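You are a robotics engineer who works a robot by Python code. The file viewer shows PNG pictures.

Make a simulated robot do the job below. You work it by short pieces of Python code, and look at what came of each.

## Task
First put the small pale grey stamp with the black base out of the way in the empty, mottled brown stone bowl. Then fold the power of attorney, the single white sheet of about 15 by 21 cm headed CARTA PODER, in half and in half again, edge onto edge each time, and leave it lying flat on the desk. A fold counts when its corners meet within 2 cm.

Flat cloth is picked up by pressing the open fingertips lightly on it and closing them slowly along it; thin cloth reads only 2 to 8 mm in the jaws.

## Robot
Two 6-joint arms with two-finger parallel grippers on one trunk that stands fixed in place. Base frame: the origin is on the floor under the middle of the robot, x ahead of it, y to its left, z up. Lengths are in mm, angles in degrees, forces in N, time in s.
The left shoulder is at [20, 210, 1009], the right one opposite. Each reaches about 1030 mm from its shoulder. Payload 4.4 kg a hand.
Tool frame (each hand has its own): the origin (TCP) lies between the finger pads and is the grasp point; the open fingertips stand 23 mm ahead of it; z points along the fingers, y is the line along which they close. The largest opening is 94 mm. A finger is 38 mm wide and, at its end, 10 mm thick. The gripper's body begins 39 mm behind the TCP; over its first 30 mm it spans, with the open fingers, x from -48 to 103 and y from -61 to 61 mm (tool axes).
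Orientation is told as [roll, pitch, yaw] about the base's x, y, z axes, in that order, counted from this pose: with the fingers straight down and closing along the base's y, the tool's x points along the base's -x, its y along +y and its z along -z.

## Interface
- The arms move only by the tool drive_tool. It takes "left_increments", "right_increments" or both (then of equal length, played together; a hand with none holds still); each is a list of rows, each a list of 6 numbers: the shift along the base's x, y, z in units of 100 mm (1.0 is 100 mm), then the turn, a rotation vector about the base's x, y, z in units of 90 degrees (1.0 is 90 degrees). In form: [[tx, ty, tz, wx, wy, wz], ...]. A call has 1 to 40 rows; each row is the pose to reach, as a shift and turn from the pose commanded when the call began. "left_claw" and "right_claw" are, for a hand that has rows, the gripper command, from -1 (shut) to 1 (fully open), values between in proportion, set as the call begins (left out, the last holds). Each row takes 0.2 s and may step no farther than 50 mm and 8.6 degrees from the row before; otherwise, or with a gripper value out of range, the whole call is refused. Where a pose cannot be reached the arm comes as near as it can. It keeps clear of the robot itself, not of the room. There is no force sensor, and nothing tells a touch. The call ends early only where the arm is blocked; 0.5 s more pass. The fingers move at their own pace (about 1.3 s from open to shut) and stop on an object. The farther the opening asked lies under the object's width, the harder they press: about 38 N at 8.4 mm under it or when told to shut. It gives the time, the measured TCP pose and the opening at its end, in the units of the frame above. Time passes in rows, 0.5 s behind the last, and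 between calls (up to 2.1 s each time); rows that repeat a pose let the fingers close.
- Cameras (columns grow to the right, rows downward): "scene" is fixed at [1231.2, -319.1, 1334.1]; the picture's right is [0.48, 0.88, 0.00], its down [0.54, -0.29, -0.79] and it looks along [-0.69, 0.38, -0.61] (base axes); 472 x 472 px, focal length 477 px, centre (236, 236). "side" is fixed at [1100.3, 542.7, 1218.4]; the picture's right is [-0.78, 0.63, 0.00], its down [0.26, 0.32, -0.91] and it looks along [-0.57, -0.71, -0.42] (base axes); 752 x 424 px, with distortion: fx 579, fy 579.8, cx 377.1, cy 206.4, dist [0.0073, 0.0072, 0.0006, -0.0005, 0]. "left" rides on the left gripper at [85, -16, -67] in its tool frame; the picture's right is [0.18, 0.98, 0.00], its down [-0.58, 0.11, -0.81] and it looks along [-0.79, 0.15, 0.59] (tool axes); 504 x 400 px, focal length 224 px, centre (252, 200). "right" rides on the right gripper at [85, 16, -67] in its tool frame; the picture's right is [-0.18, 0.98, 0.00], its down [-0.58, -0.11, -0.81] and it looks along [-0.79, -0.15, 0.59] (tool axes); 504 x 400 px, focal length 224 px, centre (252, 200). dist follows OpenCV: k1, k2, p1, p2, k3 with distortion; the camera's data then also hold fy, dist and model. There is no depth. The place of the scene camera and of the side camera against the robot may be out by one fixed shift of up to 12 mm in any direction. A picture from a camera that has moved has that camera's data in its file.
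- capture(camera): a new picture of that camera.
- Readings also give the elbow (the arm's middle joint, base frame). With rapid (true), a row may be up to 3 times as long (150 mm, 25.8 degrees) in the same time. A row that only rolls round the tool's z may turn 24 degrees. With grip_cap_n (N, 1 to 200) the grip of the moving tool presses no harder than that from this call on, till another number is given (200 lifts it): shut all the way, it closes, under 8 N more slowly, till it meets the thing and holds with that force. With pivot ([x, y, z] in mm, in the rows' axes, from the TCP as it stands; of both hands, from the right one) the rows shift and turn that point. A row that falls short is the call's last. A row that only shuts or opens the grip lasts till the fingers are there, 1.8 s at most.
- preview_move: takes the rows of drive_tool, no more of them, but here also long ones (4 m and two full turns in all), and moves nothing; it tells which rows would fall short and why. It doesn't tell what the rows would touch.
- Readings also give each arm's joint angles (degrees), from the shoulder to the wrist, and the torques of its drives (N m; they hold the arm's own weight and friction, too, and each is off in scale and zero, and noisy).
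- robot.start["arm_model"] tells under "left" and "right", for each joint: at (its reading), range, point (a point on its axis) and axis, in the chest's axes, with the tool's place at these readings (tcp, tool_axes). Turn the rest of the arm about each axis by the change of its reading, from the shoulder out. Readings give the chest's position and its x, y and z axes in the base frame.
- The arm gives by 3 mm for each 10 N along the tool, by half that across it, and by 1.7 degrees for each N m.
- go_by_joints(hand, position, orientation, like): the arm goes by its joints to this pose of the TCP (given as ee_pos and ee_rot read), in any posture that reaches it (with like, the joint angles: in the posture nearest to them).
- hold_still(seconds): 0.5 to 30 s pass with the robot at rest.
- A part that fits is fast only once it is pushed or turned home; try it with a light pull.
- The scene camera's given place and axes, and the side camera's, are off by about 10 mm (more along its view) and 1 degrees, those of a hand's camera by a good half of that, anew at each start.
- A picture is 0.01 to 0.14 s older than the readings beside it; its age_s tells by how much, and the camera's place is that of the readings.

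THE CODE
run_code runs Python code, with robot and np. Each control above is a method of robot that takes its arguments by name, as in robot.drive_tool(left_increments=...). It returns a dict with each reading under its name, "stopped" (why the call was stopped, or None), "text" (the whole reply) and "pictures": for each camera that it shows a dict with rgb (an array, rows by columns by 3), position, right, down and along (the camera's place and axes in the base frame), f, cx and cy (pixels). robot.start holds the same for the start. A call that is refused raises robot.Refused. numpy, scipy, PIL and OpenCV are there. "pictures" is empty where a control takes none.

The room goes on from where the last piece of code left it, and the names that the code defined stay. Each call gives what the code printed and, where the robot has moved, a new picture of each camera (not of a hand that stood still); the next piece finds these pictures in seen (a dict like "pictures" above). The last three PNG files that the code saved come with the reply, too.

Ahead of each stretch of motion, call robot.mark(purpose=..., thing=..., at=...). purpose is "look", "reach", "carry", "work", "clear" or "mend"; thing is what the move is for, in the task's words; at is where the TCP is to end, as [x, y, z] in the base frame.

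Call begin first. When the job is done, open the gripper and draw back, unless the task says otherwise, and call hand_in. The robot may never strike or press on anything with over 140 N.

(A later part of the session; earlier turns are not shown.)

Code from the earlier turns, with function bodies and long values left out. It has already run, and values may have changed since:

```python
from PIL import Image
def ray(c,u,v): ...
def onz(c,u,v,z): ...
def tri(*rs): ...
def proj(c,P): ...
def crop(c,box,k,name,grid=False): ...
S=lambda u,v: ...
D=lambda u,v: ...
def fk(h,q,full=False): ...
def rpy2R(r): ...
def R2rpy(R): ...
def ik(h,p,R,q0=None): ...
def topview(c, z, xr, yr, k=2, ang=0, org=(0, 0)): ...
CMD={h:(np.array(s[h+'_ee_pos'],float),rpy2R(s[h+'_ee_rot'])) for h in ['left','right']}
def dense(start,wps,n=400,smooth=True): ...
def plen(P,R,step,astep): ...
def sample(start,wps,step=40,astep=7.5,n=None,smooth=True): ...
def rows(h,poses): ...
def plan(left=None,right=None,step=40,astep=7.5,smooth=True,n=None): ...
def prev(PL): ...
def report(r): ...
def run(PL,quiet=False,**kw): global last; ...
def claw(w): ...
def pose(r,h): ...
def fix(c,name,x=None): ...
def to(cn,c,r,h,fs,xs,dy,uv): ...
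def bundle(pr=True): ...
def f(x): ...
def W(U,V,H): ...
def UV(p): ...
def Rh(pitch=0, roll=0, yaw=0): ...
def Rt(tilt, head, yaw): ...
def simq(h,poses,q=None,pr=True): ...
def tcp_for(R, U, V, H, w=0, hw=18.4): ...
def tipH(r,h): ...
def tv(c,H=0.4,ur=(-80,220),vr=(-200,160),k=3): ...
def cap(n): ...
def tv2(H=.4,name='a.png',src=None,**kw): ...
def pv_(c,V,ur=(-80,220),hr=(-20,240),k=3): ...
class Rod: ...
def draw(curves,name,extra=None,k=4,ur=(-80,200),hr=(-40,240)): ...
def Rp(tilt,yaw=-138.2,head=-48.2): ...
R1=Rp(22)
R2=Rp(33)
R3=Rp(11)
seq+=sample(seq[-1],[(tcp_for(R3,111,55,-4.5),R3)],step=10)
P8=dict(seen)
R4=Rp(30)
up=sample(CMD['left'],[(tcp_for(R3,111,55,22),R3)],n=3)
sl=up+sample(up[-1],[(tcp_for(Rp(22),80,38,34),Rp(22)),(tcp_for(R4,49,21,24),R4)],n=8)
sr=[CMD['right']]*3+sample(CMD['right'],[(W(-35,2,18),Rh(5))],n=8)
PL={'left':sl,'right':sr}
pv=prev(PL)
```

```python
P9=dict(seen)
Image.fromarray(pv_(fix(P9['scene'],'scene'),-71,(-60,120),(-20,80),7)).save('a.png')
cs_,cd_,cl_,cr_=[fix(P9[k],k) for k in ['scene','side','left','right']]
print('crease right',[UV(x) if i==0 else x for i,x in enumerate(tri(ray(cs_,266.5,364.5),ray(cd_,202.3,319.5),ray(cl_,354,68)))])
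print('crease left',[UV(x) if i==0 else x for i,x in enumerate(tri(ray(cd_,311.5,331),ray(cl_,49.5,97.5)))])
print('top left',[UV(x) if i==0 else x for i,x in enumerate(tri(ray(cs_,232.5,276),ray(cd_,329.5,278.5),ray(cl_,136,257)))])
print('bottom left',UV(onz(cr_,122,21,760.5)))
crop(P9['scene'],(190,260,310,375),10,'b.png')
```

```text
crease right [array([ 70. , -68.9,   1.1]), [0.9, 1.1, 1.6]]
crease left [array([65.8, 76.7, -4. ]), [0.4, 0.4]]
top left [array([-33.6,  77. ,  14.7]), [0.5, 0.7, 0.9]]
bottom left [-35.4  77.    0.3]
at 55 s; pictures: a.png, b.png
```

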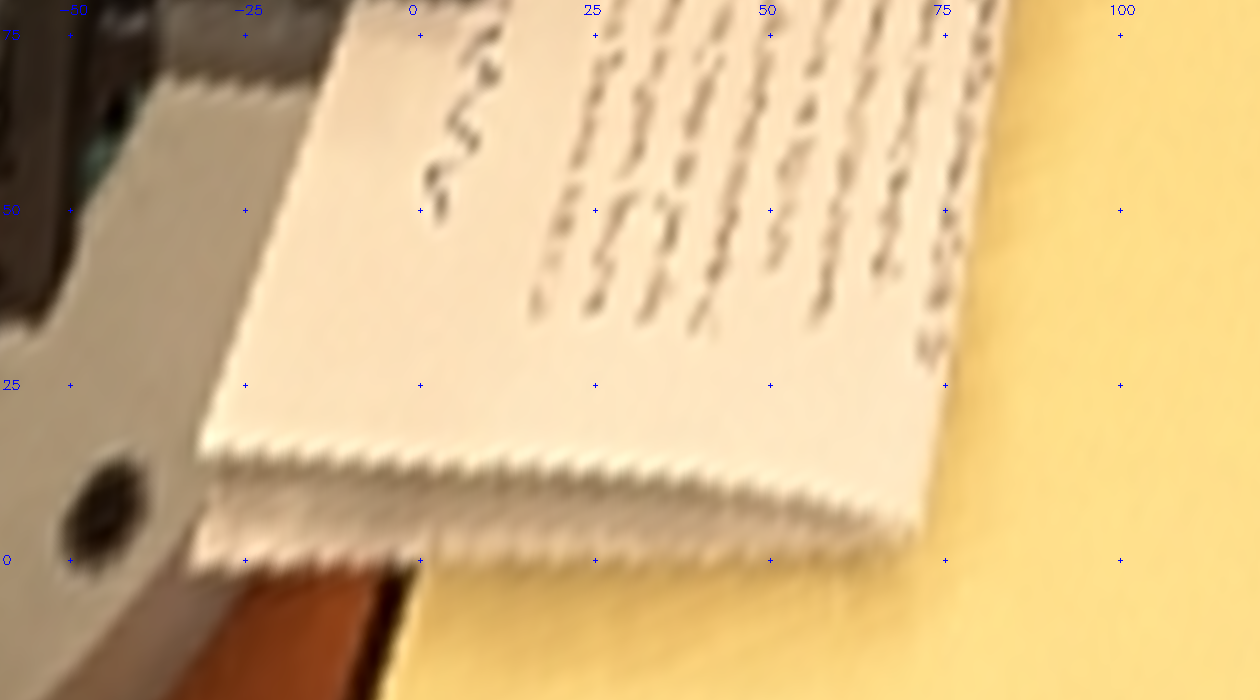

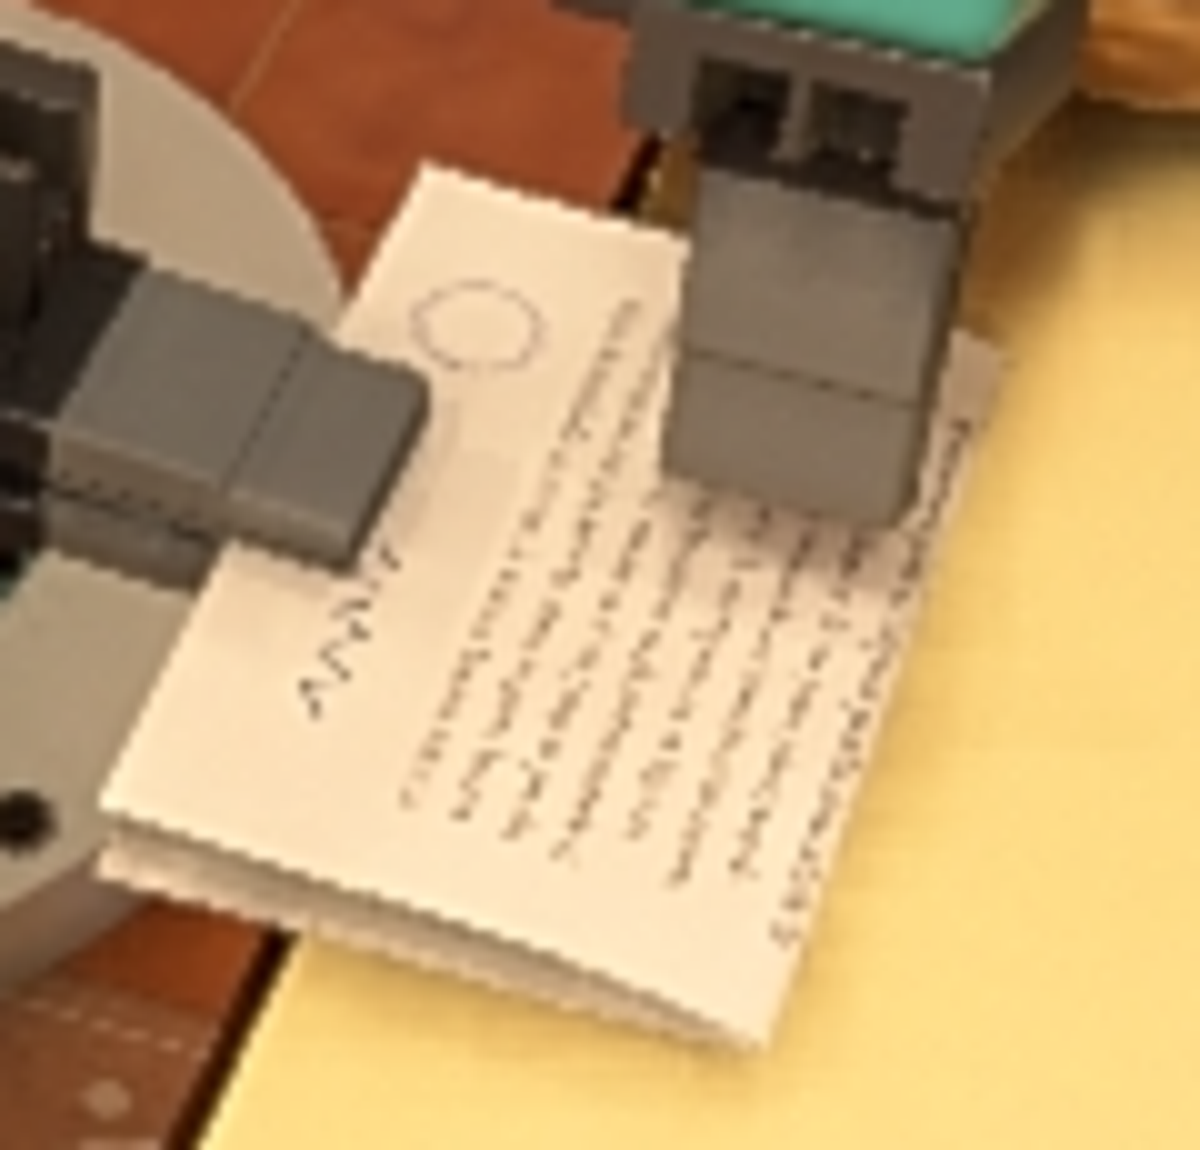

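```python
robot.mark(purpose='work',thing='hold the folded sheet down at its middle',at=[float(x) for x in tcp_for(R4,50,21,0)])
r21=run(plan(left=[(tcp_for(R4,50,21,-2.0),R4)],step=10)); print(tipH(r21,'left'))
robot.mark(purpose='reach',thing='right near corner of the folded sheet',at=[float(x) for x in W(-35,-61,1)])
seq=[CMD['right']]+sample(CMD['right'],[(W(-72,2,17),Rh(4))],n=4)
r22=run({'right':seq},right_claw=claw(11))
PL=plan(right=[(W(-82,-20,12),Rh(2,60)),(W(-82,-45,6),Rh(0,120)),(W(-76,-61,2),Rh(0,180))],astep=8.3)
o=simq('right',PL['right'],pr=False); print(len(o),o[-1]); pv=prev(PL)
```

```text
left [806.2 -33.3 786.2] rot [  29.9    0.2 -138.1] err [-0.5 -0.5  3.1] [ 0.2 -0.1  0.1] w 0.0 
   q [-16.6, 70.5, 0.0, 67.8, -7.4, 22.2, -118.7] tau [-13.5, -33.09, -0.41, -8.29, -0.64, -0.53, 0.03]
right [ 758.8 -106.   778.6] rot [ 85.    0.1 -47.9] err [ 0.9 -0.2  0.4] [0.1 0.1 0.3] w 1.5 
   q [11.2, 68.2, 0.0, 82.1, 117.2, 55.0, -78.0] tau [-11.08, -30.26, -0.36, -3.49, 0.91, 0.95, -0.01]
stopped None t 56.3
[[31.  21.   1. ]
 [31.   3.7 11. ]
 [67.8 21.1  1.1]
 [67.8  3.7 11.1]]
left [806.2 -33.2 786.2] rot [  29.9    0.2 -138.1] err [-0.5 -0.4  3.1] [ 0.2 -0.1  0.1] w 0.0 
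   q [-16.6, 70.5, 0.0, 67.8, -7.3, 22.2, -118.8] tau [-13.58, -33.6, -0.59, -6.73, -0.78, -0.55, 0.0]
right [ 731.7 -131.7  777.4] rot [ 85.8   0.3 -48.1] err [ 1.4 -1.3  0.2] [0.1 0.3 0.1] w 10.9 
   q [14.0, 66.4, 0.0, 87.3, 116.6, 58.6, -80.7] tau [-10.54, -29.02, -0.12, -3.13, 0.64, 0.87, -0.01]
stopped None t 57.9
24 [ 17.4  70.1   0.   76.  110.6  61.2 107.2   0. ]
every row is in reach
at 58 s; pictures: scene, right, left, side
```

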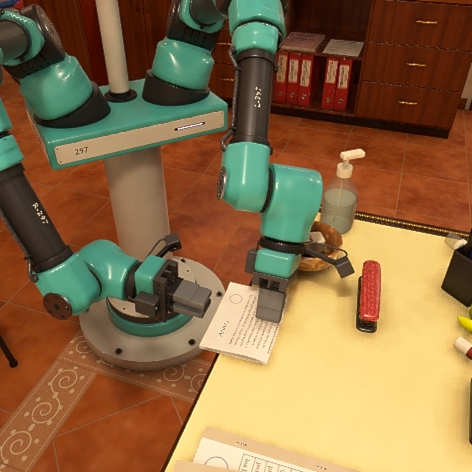

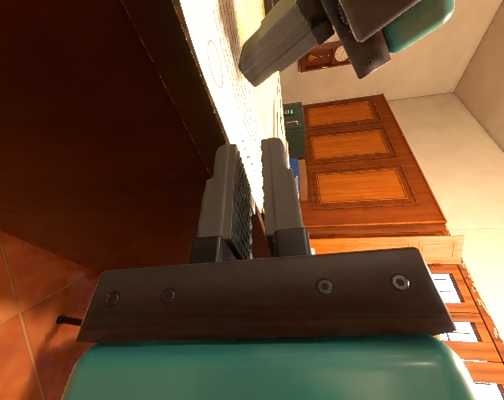

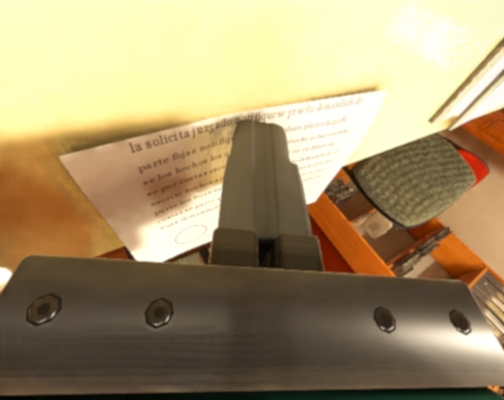

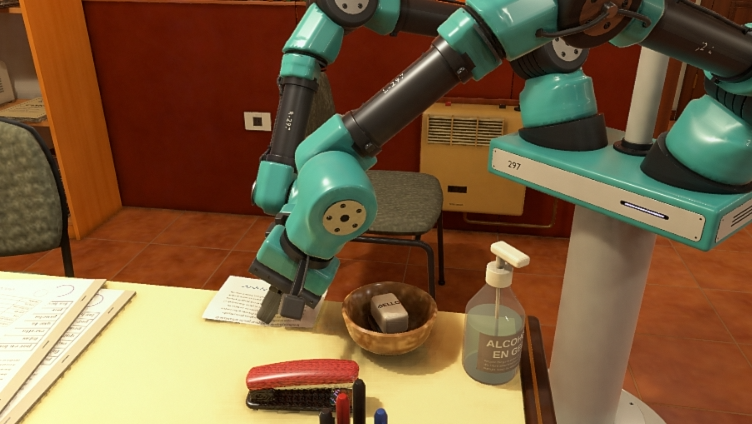

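```python
r23=run(PL,right_claw=claw(34))
c=cap('scene'); Image.fromarray(pv_(c,-71,(-60,120),(-30,70),7)).save('a.png')
Image.fromarray(tv(c,2,(-70,110),(-110,110),4)).save('b.png')
```

```text
left [806.2 -33.2 786.2] rot [  29.9    0.2 -138.1] err [-0.5 -0.4  3.1] [ 0.2 -0.1  0.1] w 0.0 
   q [-16.6, 70.5, 0.0, 67.8, -7.4, 22.2, -118.7] tau [-13.64, -34.04, -0.24, -7.04, -0.69, -0.51, 0.0]
right [ 770.4 -179.3  763.3] rot [-90.1   0.2 131.7] err [1.1 0.8 1.1] [-0.1 -0.2 -0.1] w 33.8 
   q [17.4, 70.2, 0.0, 75.8, 110.5, 61.2, 107.1] tau [-11.35, -29.93, -0.44, -3.19, 0.84, 0.93, 0.01]
stopped None t 63.2
at 63 s; pictures: scene, right, side, a.png, b.png
```

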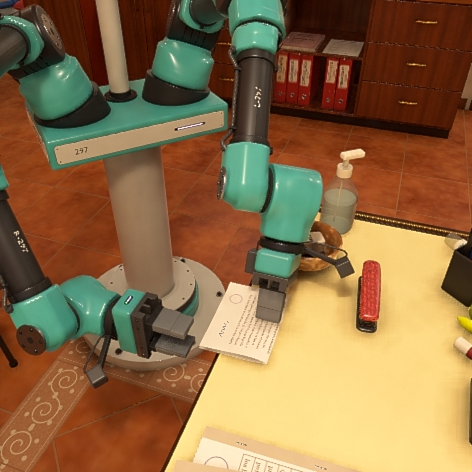

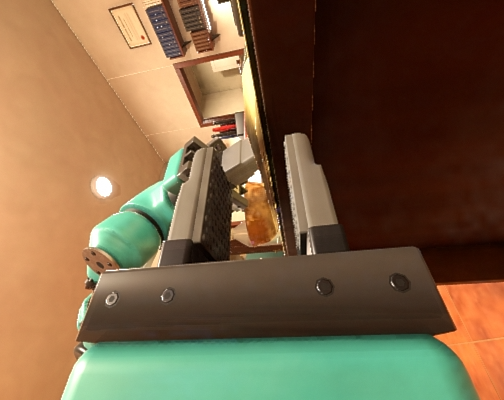

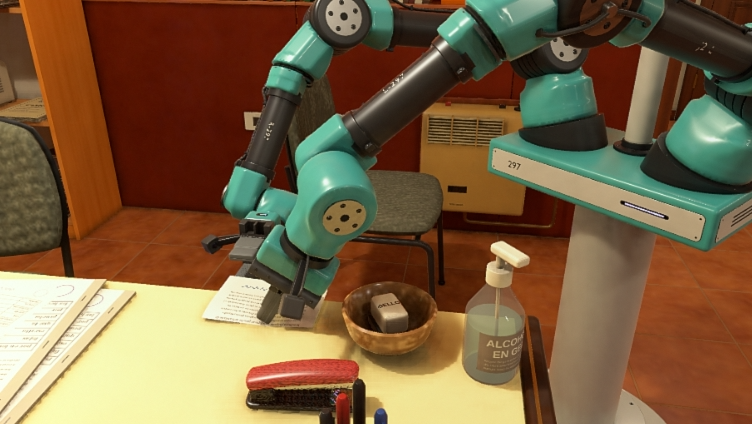

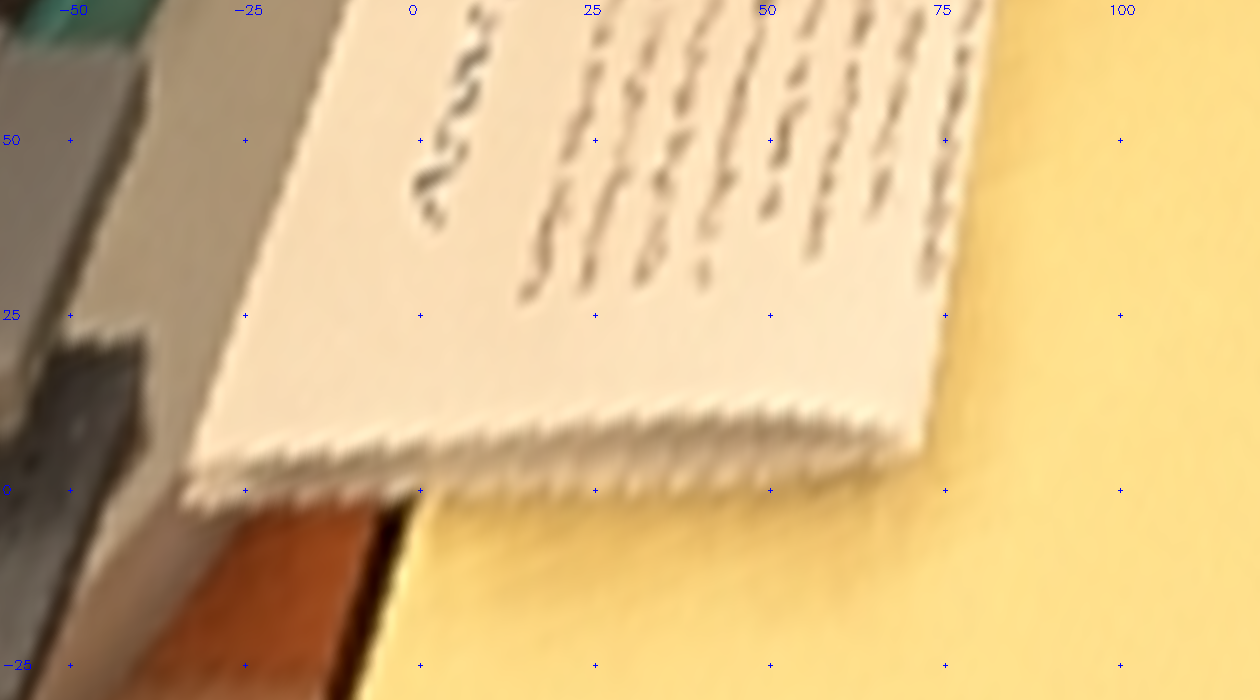

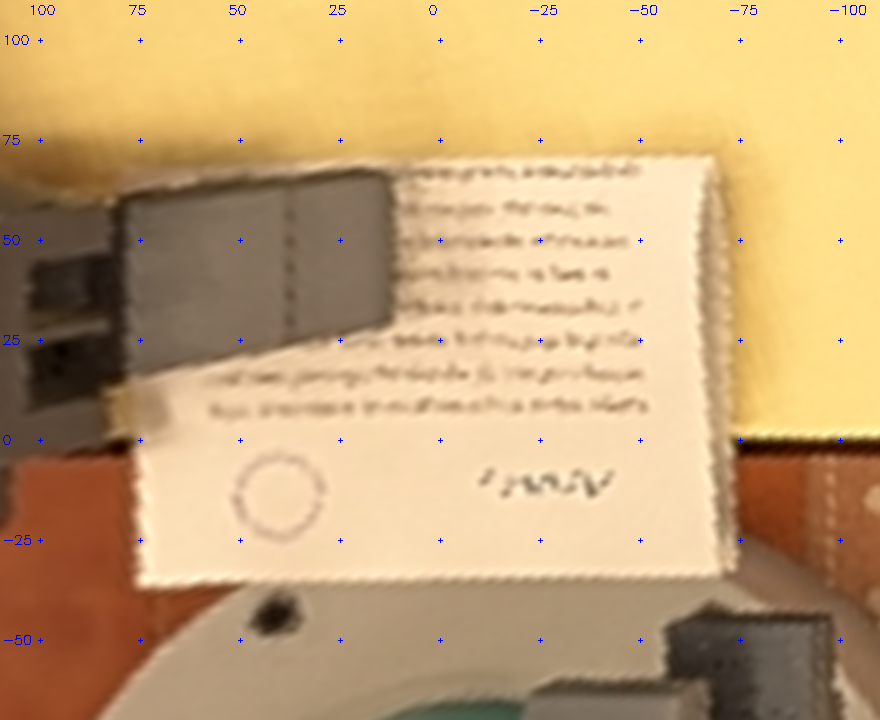

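```python
r24=run(plan(right=[(W(-35.5,-61.5,1.2),Rh(0,180))],step=16),right_claw=claw(26))
r25=run({'right':[CMD['right']]},right_claw=-1)
print(UV(r25['right_ee_pos']))
```

```text
left [806.3 -33.2 786.2] rot [  29.9    0.2 -138.1] err [-0.4 -0.4  3.1] [ 0.2 -0.1  0.1] w 0.0 
   q [-16.6, 70.5, 0.0, 67.8, -7.4, 22.2, -118.7] tau [-13.41, -33.33, -0.1, -7.31, -0.74, -0.5, 0.0]
right [ 800.  -153.2  762.4] rot [-90.1   0.2 131.7] err [0.2 0.2 1. ] [-0.1 -0.2 -0.1] w 25.3 
   q [14.7, 72.8, 0.0, 69.9, 111.3, 58.6, 110.0] tau [-11.78, -31.0, -0.27, -3.95, 0.97, 0.81, -0.02]
stopped None t 64.5
left [806.2 -33.2 786.2] rot [  29.9    0.2 -138.1] err [-0.5 -0.4  3.1] [ 0.2 -0.1  0.1] w 0.0 
   q [-16.6, 70.5, 0.0, 67.8, -7.4, 22.2, -118.7] tau [-14.19, -33.82, -0.1, -6.84, -0.79, -0.53, -0.08]
right [ 800.  -153.1  762.4] rot [-90.1   0.2 131.7] err [0.2 0.3 1. ] [-0.1 -0.2 -0.1] w 1.7 
   q [14.7, 72.8, 0.0, 69.9, 111.3, 58.6, 110.0] tau [-11.62, -30.95, -0.3, -4.12, 0.91, 0.85, -0.06]
stopped None t 65.3
[-35.2 -61.4   2.2]
at 65 s; pictures: scene, right, side
```

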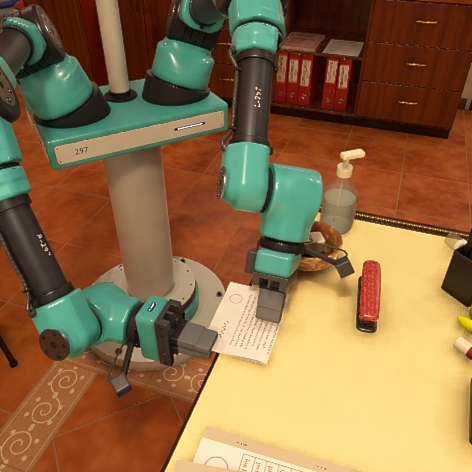

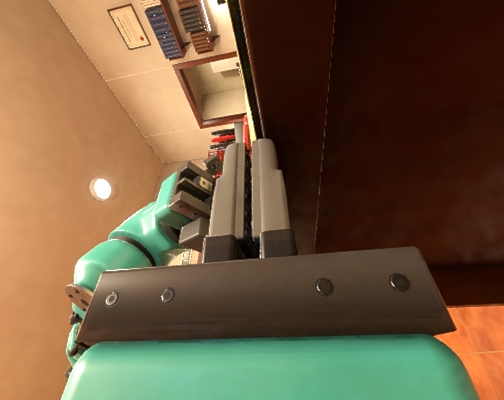

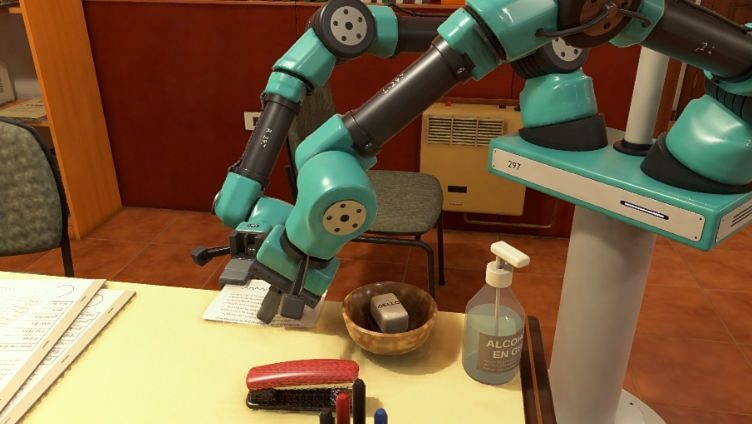

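```python
def foldpose(th,l=44,pin=21,tot=82.6,dV=0,dH=0):
    t=np.radians(max(th,1e-3)); r=l/t
    V=pin-r*np.sin(t)-(tot-l)*np.cos(t)+dV; H=1.2+r*(1-np.cos(t))+(tot-l)*np.sin(t)+dH
    f=(1-np.cos(t))/2
    return (W(-35.5-1.5*f,V,H),Rh(0,180-th,1.5*f))
seq=[foldpose(t) for t in [2,7,13,19,25,31,37,43,49,55,61,67,73,78,80]]
print([UV(p).round().tolist() for p,R in seq[::3]])
robot.mark(purpose='work',thing='second fold of the sheet',at=[float(x) for x in W(-37,65,18)])
pv=prev({'right':seq})
if 'every row is in reach' in pv['text']: r26=run({'right':seq})
```

```text
[[-36.0, -62.0, 3.0], [-36.0, -59.0, 21.0], [-36.0, -51.0, 38.0], [-36.0, -39.0, 52.0], [-36.0, -23.0, 63.0]]
every row is in reach
left [806.2 -33.2 786.2] rot [  29.9    0.2 -138.1] err [-0.5 -0.4  3.1] [ 0.2 -0.1  0.1] w 0.0 
   q [-16.6, 70.5, 0.0, 67.8, -7.4, 22.2, -118.8] tau [-14.22, -33.79, -0.15, -6.93, -0.8, -0.5, 0.08]
right [ 771.2 -121.1  827. ] rot [-90.9  80.1 131.5] err [ 1.7 -0.6  1.5] [ 0.  -0.2 -0. ] w 1.7 
   q [11.3, 65.1, 0.0, 81.7, 116.0, 58.7, 25.3] tau [-10.9, -29.57, -0.17, -4.14, 0.79, 0.91, -0.02]
stopped None t 68.8
at 69 s; pictures: scene, right, side
```

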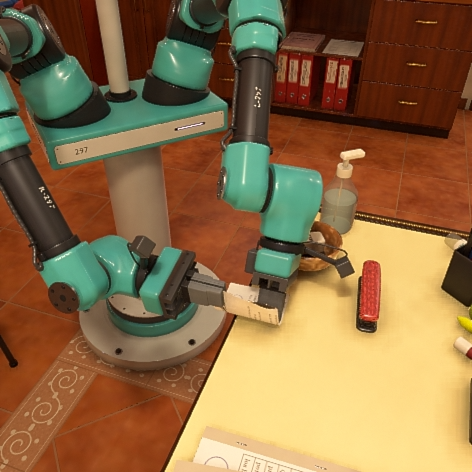

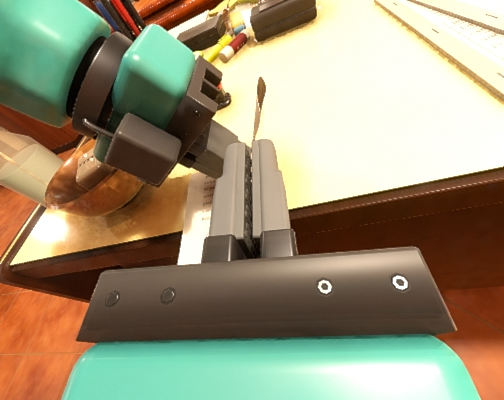

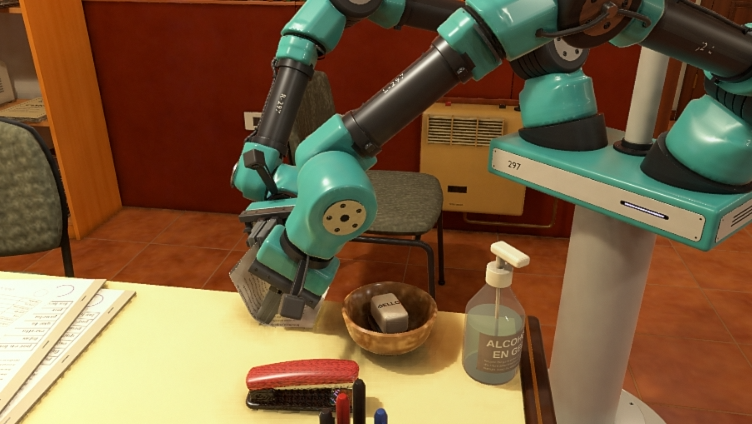

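```python
P10=dict(seen); cl_=cap('left')
crop(P10['side'],(210,230,350,345),10,'a.png'); crop(cl_,(0,0,504,300),3,'b.png'); crop(P10['scene'],(200,260,310,345),10,'c.png')
cs_,cd_,cr_=[fix(P10[k],k) for k in ['scene','side','right']]
def T(*a):
    p,e=tri(*[ray(c,u,v) for c,u,v in a]); return UV(p),e
print(T((cd_,228.5,273.5),(cr_,261,77),(cs_,277.5,309)))
```

```text
(array([ 70.2, -24.3,  73.3]), [2.0, 2.2, 0.8])
at 69 s; pictures: a.png, b.png, c.png
```

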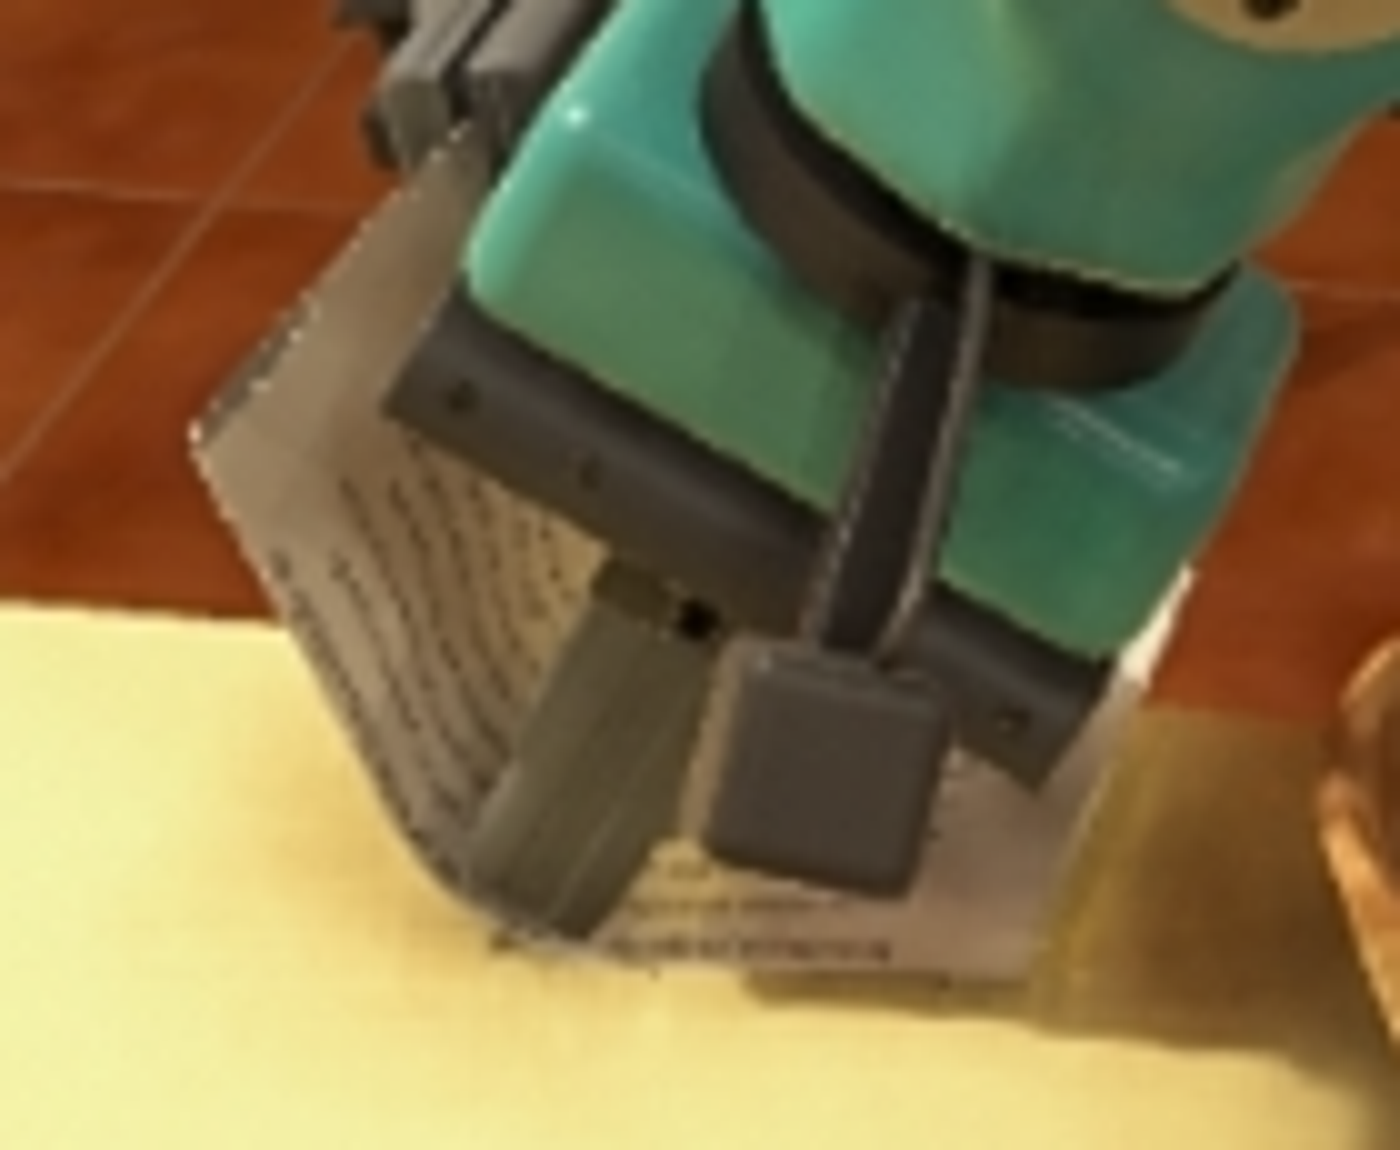

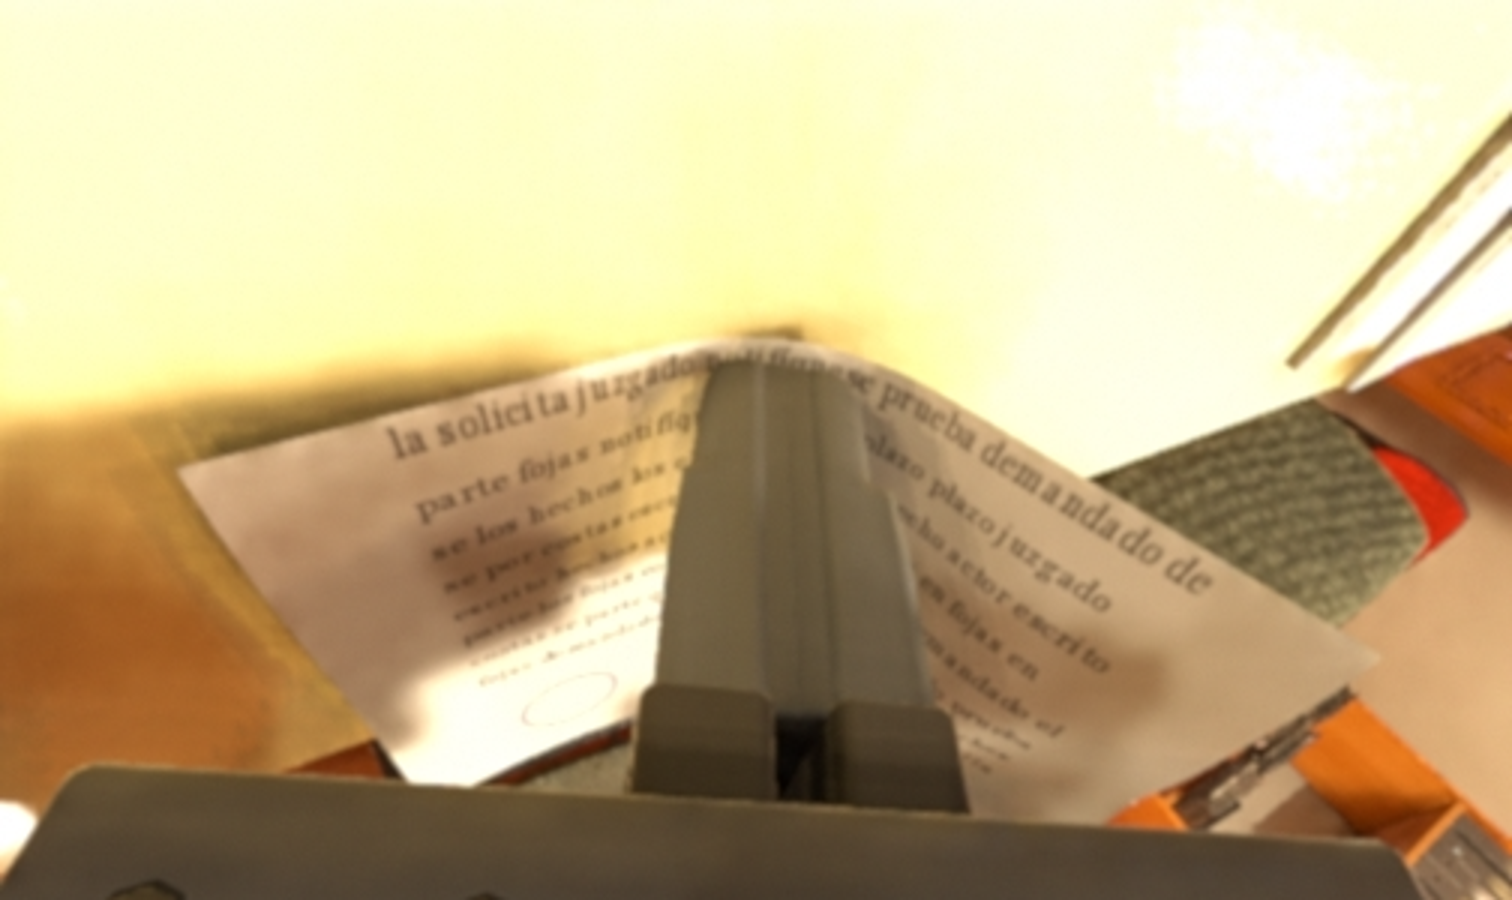

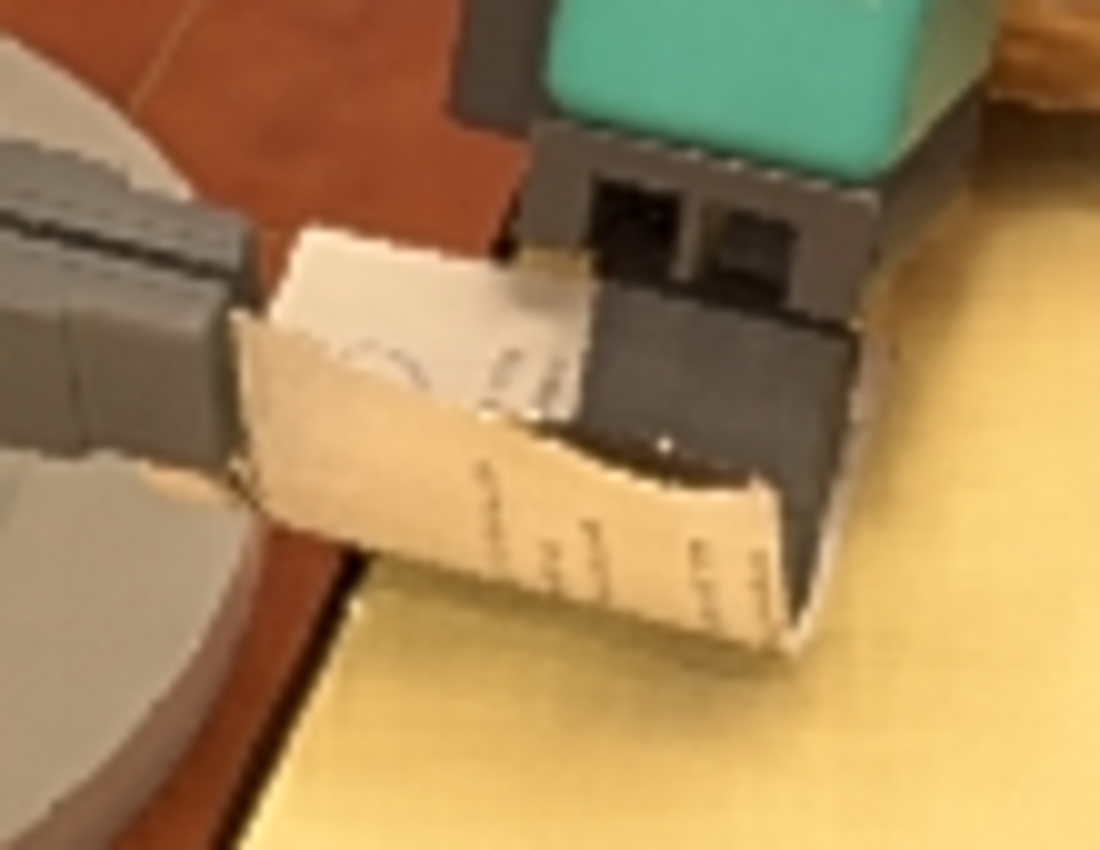

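```python
class Rod2(Rod):
    def step(s,V,H,th):
        pitch=180-th; a=-np.radians(pitch)
        return Rod.step(s,300-V+(18.4-23)*np.cos(a),H+(18.4-23)*np.sin(a),pitch)
def sim2(wps,mu):
    r=Rod2(59,mu,L=148,grip=29,N=17); r.th[:]=-np.pi
    pre=[(UV(foldpose(t)[0])[1],UV(foldpose(t)[0])[2]-1,t) for t in [0,20,40,60,80]]
    r.step(*pre[0]); r.path(pre,4); cs=[r.curve()]+r.path([pre[-1]]+wps,3)
    return [np.c_[300-c[:,0],c[:,1]] for c in cs]
wps=[(-2,67,100),(18,64,120),(36,54,142),(52,38,163),(63,24,176),(65,17,180)]
for mu,nm in [(.15,'a.png'),(.4,'b.png')]:
    cs=sim2(wps,mu); print(mu,[round(c[-1,0]) for c in cs]); draw(cs,nm,k=6,ur=(-60,120),hr=(-40,100))
```

```text
0.15 [83, 84, 90, 95, 100, 100, 100]
0.4 [83, 83, 86, 87, 87, 87, 87]
at 69 s; pictures: a.png, b.png
```

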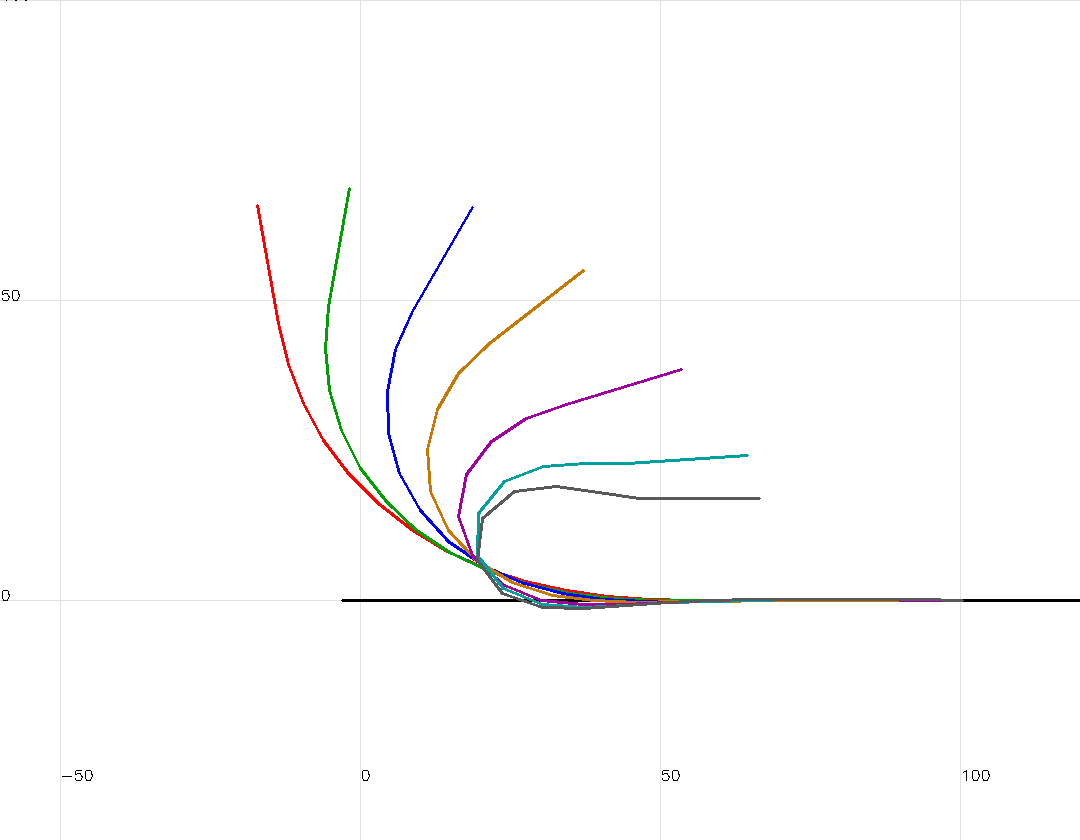

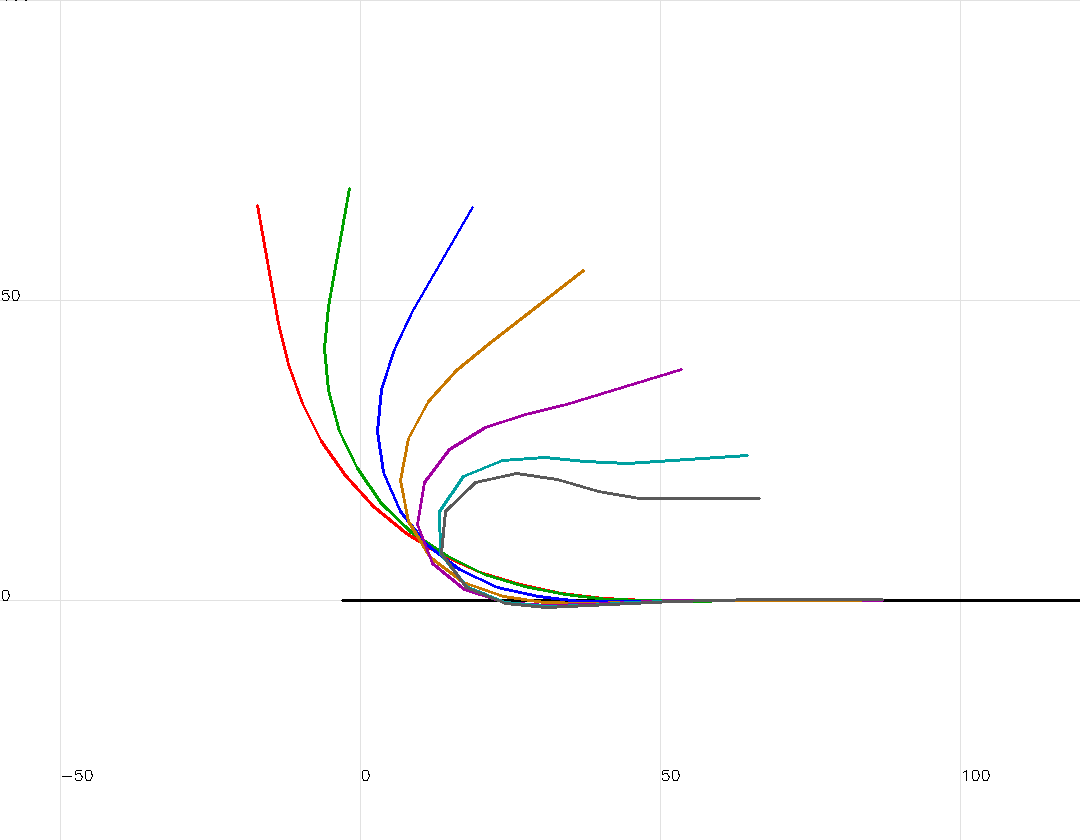

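```python
hs=[(66,80),(70,95),(70,112),(66,130),(59,148),(50,165),(41,178)]
cs=sim2([(0,h,t) for h,t in hs],0.0)
offs=[c[-1,0] for c in cs[1:]]; print(np.round(offs))
nat=[(80-o,h,t) for o,(h,t) in zip(offs,hs)]; print(np.round(nat))
for mu,nm in [(.2,'a.png'),(.4,'b.png')]:
    cs=sim2(nat[1:]+[(69,28,178),(69,18,178)],mu); print(mu,[round(c[-1,0]) for c in cs]); draw(cs,nm,k=6,ur=(-60,120),hr=(-40,100))
```

```text
[99. 88. 75. 62. 50. 39. 29.]
[[-19.  66.  80.]
 [ -8.  70.  95.]
 [  5.  70. 112.]
 [ 18.  66. 130.]
 [ 30.  59. 148.]
 [ 41.  50. 165.]
 [ 51.  41. 178.]]
0.2 [83, 81, 80, 80, 80, 80, 80, 80, 80]
0.4 [83, 81, 81, 81, 81, 81, 81, 81, 81]
at 69 s; pictures: a.png, b.png
```

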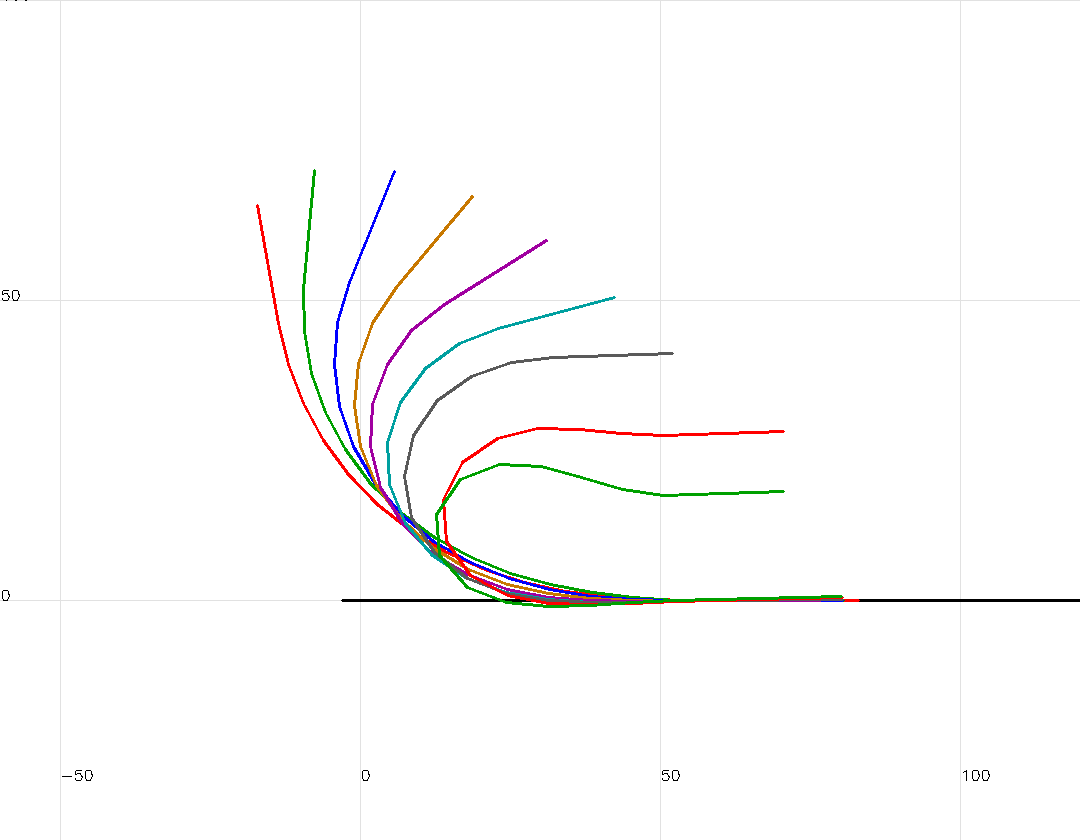

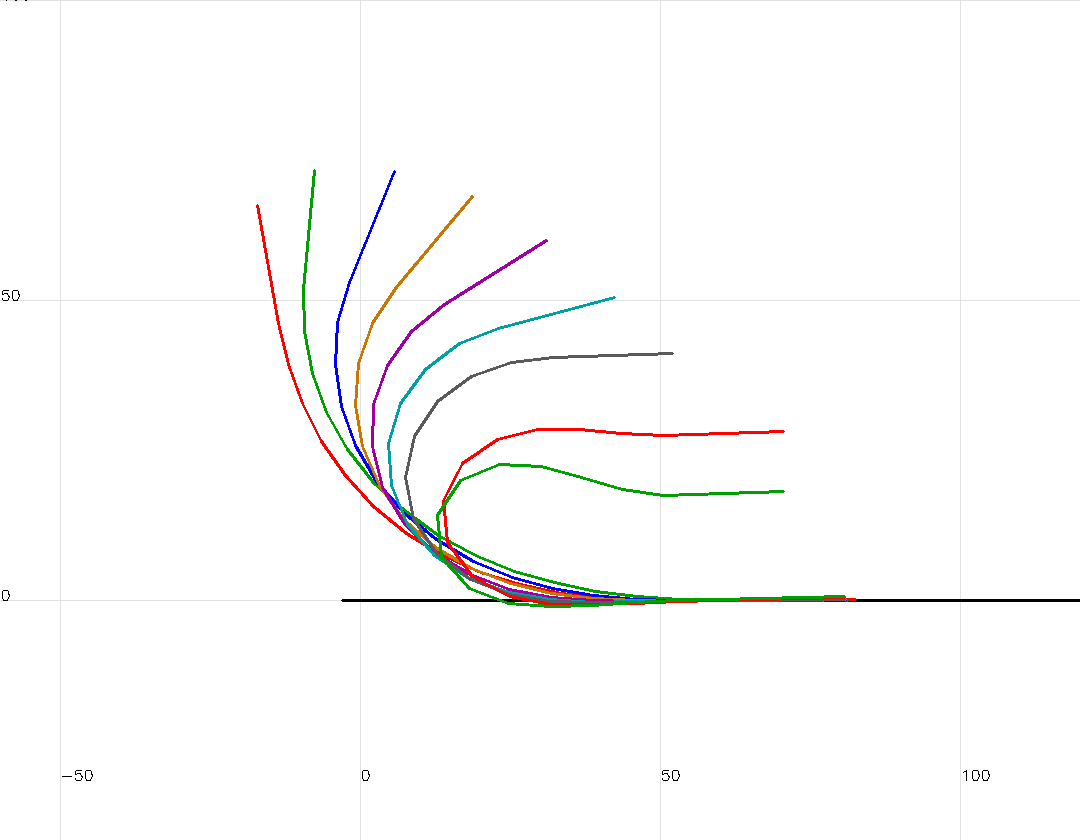

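```python
R5=Rp(14)
robot.mark(purpose='clear',thing='holding hand out of the second fold',at=[float(x) for x in tcp_for(R5,42,36,108)])
PL=plan(left=[(tcp_for(R4,50,24,10),R4),(tcp_for(Rp(27),48,36,50),Rp(27)),(tcp_for(R5,42,36,108),R5)],step=22,astep=6)
pv=prev(PL)
if 'every row is in reach' in pv['text']: r27=run(PL)
```

```text
every row is in reach
left [795.1 -33.4 893.9] rot [  14.1    0.3 -138. ] err [-0.3 -1.2  1. ] [ 0.1 -0.3  0.2] w 0.0 
   q [-21.3, 65.5, 0.0, 61.7, -16.6, 48.4, -107.8] tau [-14.98, -35.98, 0.0, -9.69, -1.11, -0.44, 0.05]
right [ 771.  -120.9  827. ] rot [-91.1  80.1 131.5] err [ 1.5 -0.4  1.5] [ 0.1 -0.2  0.2] w 1.7 
   q [11.3, 65.1, 0.0, 81.7, 116.1, 58.7, 25.3] tau [-11.23, -30.26, -0.08, -4.14, 0.75, 0.89, -0.02]
stopped None t 70.8
at 71 s; pictures: scene, left, side
```

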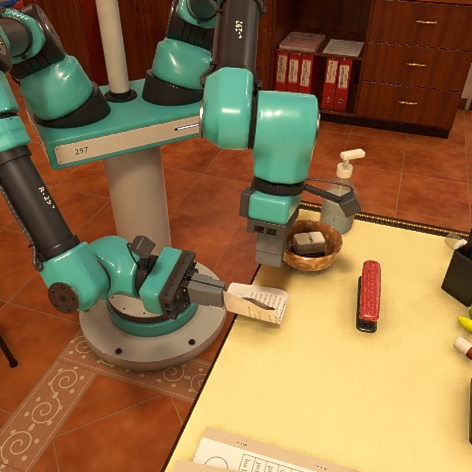

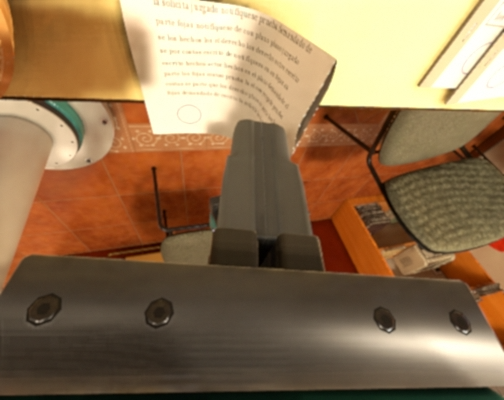

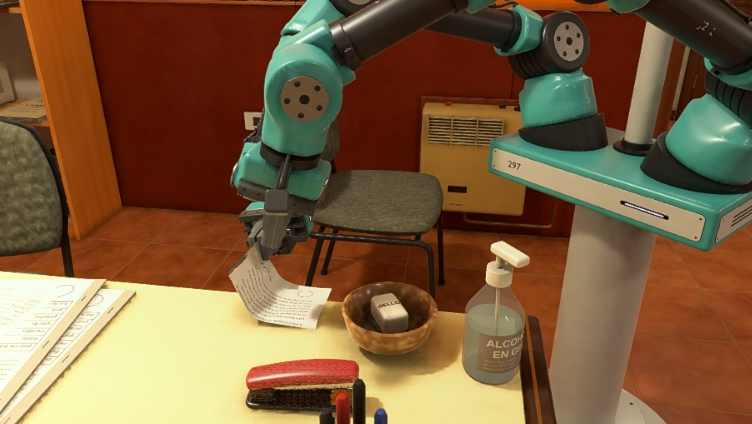

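```python
def fp(V,H,th,U=None,yaw=None,pitch=0):
    f=(1-np.cos(np.radians(th)))/2
    return (W(-35.5-1.5*f if U is None else U,V,H),Rh(pitch,180-th,1.5*f if yaw is None else yaw))
robot.mark(purpose='work',thing='second fold of the sheet',at=[float(x) for x in W(-37,68,18)])
PL=plan(right=[fp(-9,70,95),fp(4,71,112),fp(17,67,130),fp(29,60,148),fp(41,51,165),fp(54,40,178)],astep=7)
pv=prev(PL)
if 'every row is in reach' in pv['text']: r28=run(PL)
```

```text
every row is in reach
left [795.  -33.5 893.4] rot [  14.1    0.3 -138. ] err [-0.4 -1.3  0.5] [ 0.1 -0.3  0.2] w 0.0 
   q [-21.3, 65.5, 0.0, 61.8, -16.6, 48.4, -107.8] tau [-14.58, -35.96, 0.37, -10.12, -1.07, -0.5, 0.05]
right [723.1 -69.1 800.9] rot [ 89.9   1.8 -46.7] err [ 1.4 -0.8  0.7] [-0.2 -0.1  0. ] w 1.7 
   q [9.0, 66.8, 0.0, 90.1, 122.5, 62.6, -83.3] tau [-10.56, -28.65, -0.29, -3.31, 0.55, 0.98, 0.05]
stopped None t 74.5
at 75 s; pictures: scene, right, side
```

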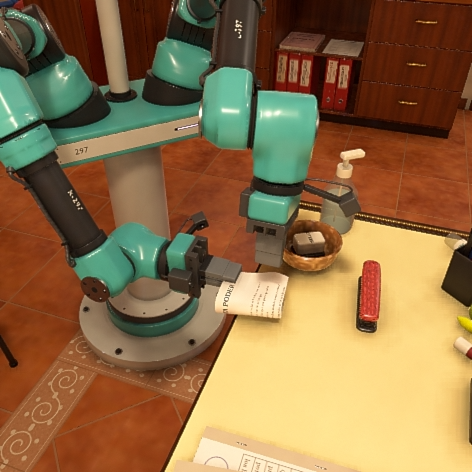

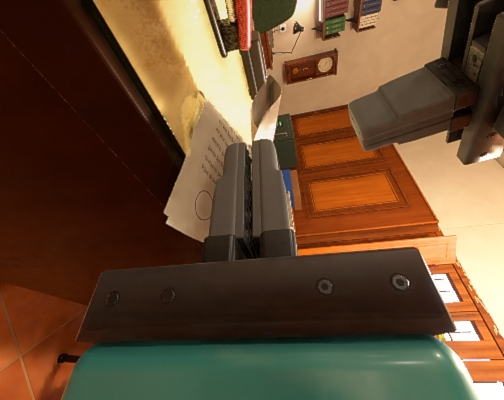

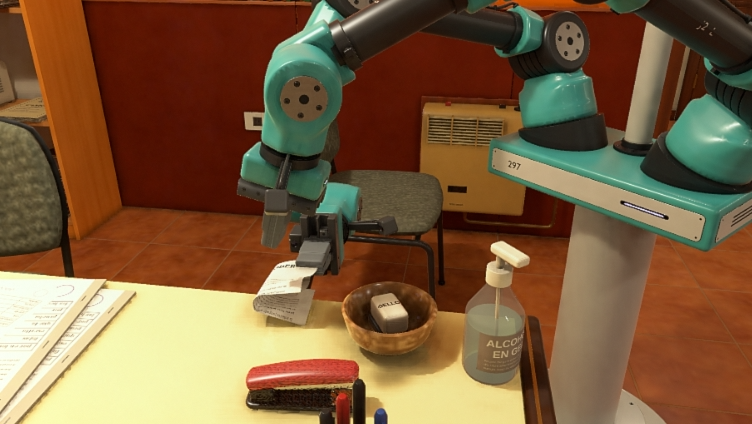

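```python
P11=dict(seen); cl_=cap('left'); cs_,cd_,cr_=[fix(P11[k],k) for k in ['scene','side','right']]
a=Image.fromarray(cd_['rgb']).crop((240,245,330,335)).resize((900,900),Image.BICUBIC)
b=Image.fromarray(cs_['rgb']).crop((205,245,295,335)).resize((900,900),Image.BICUBIC)
Image.fromarray(np.hstack([a,b])).save('a.png')
crop(cl_,(100,0,340,180),6,'b.png'); crop(cr_,(140,60,310,260),6,'c.png')
```

```text
at 75 s; pictures: a.png, b.png, c.png
```

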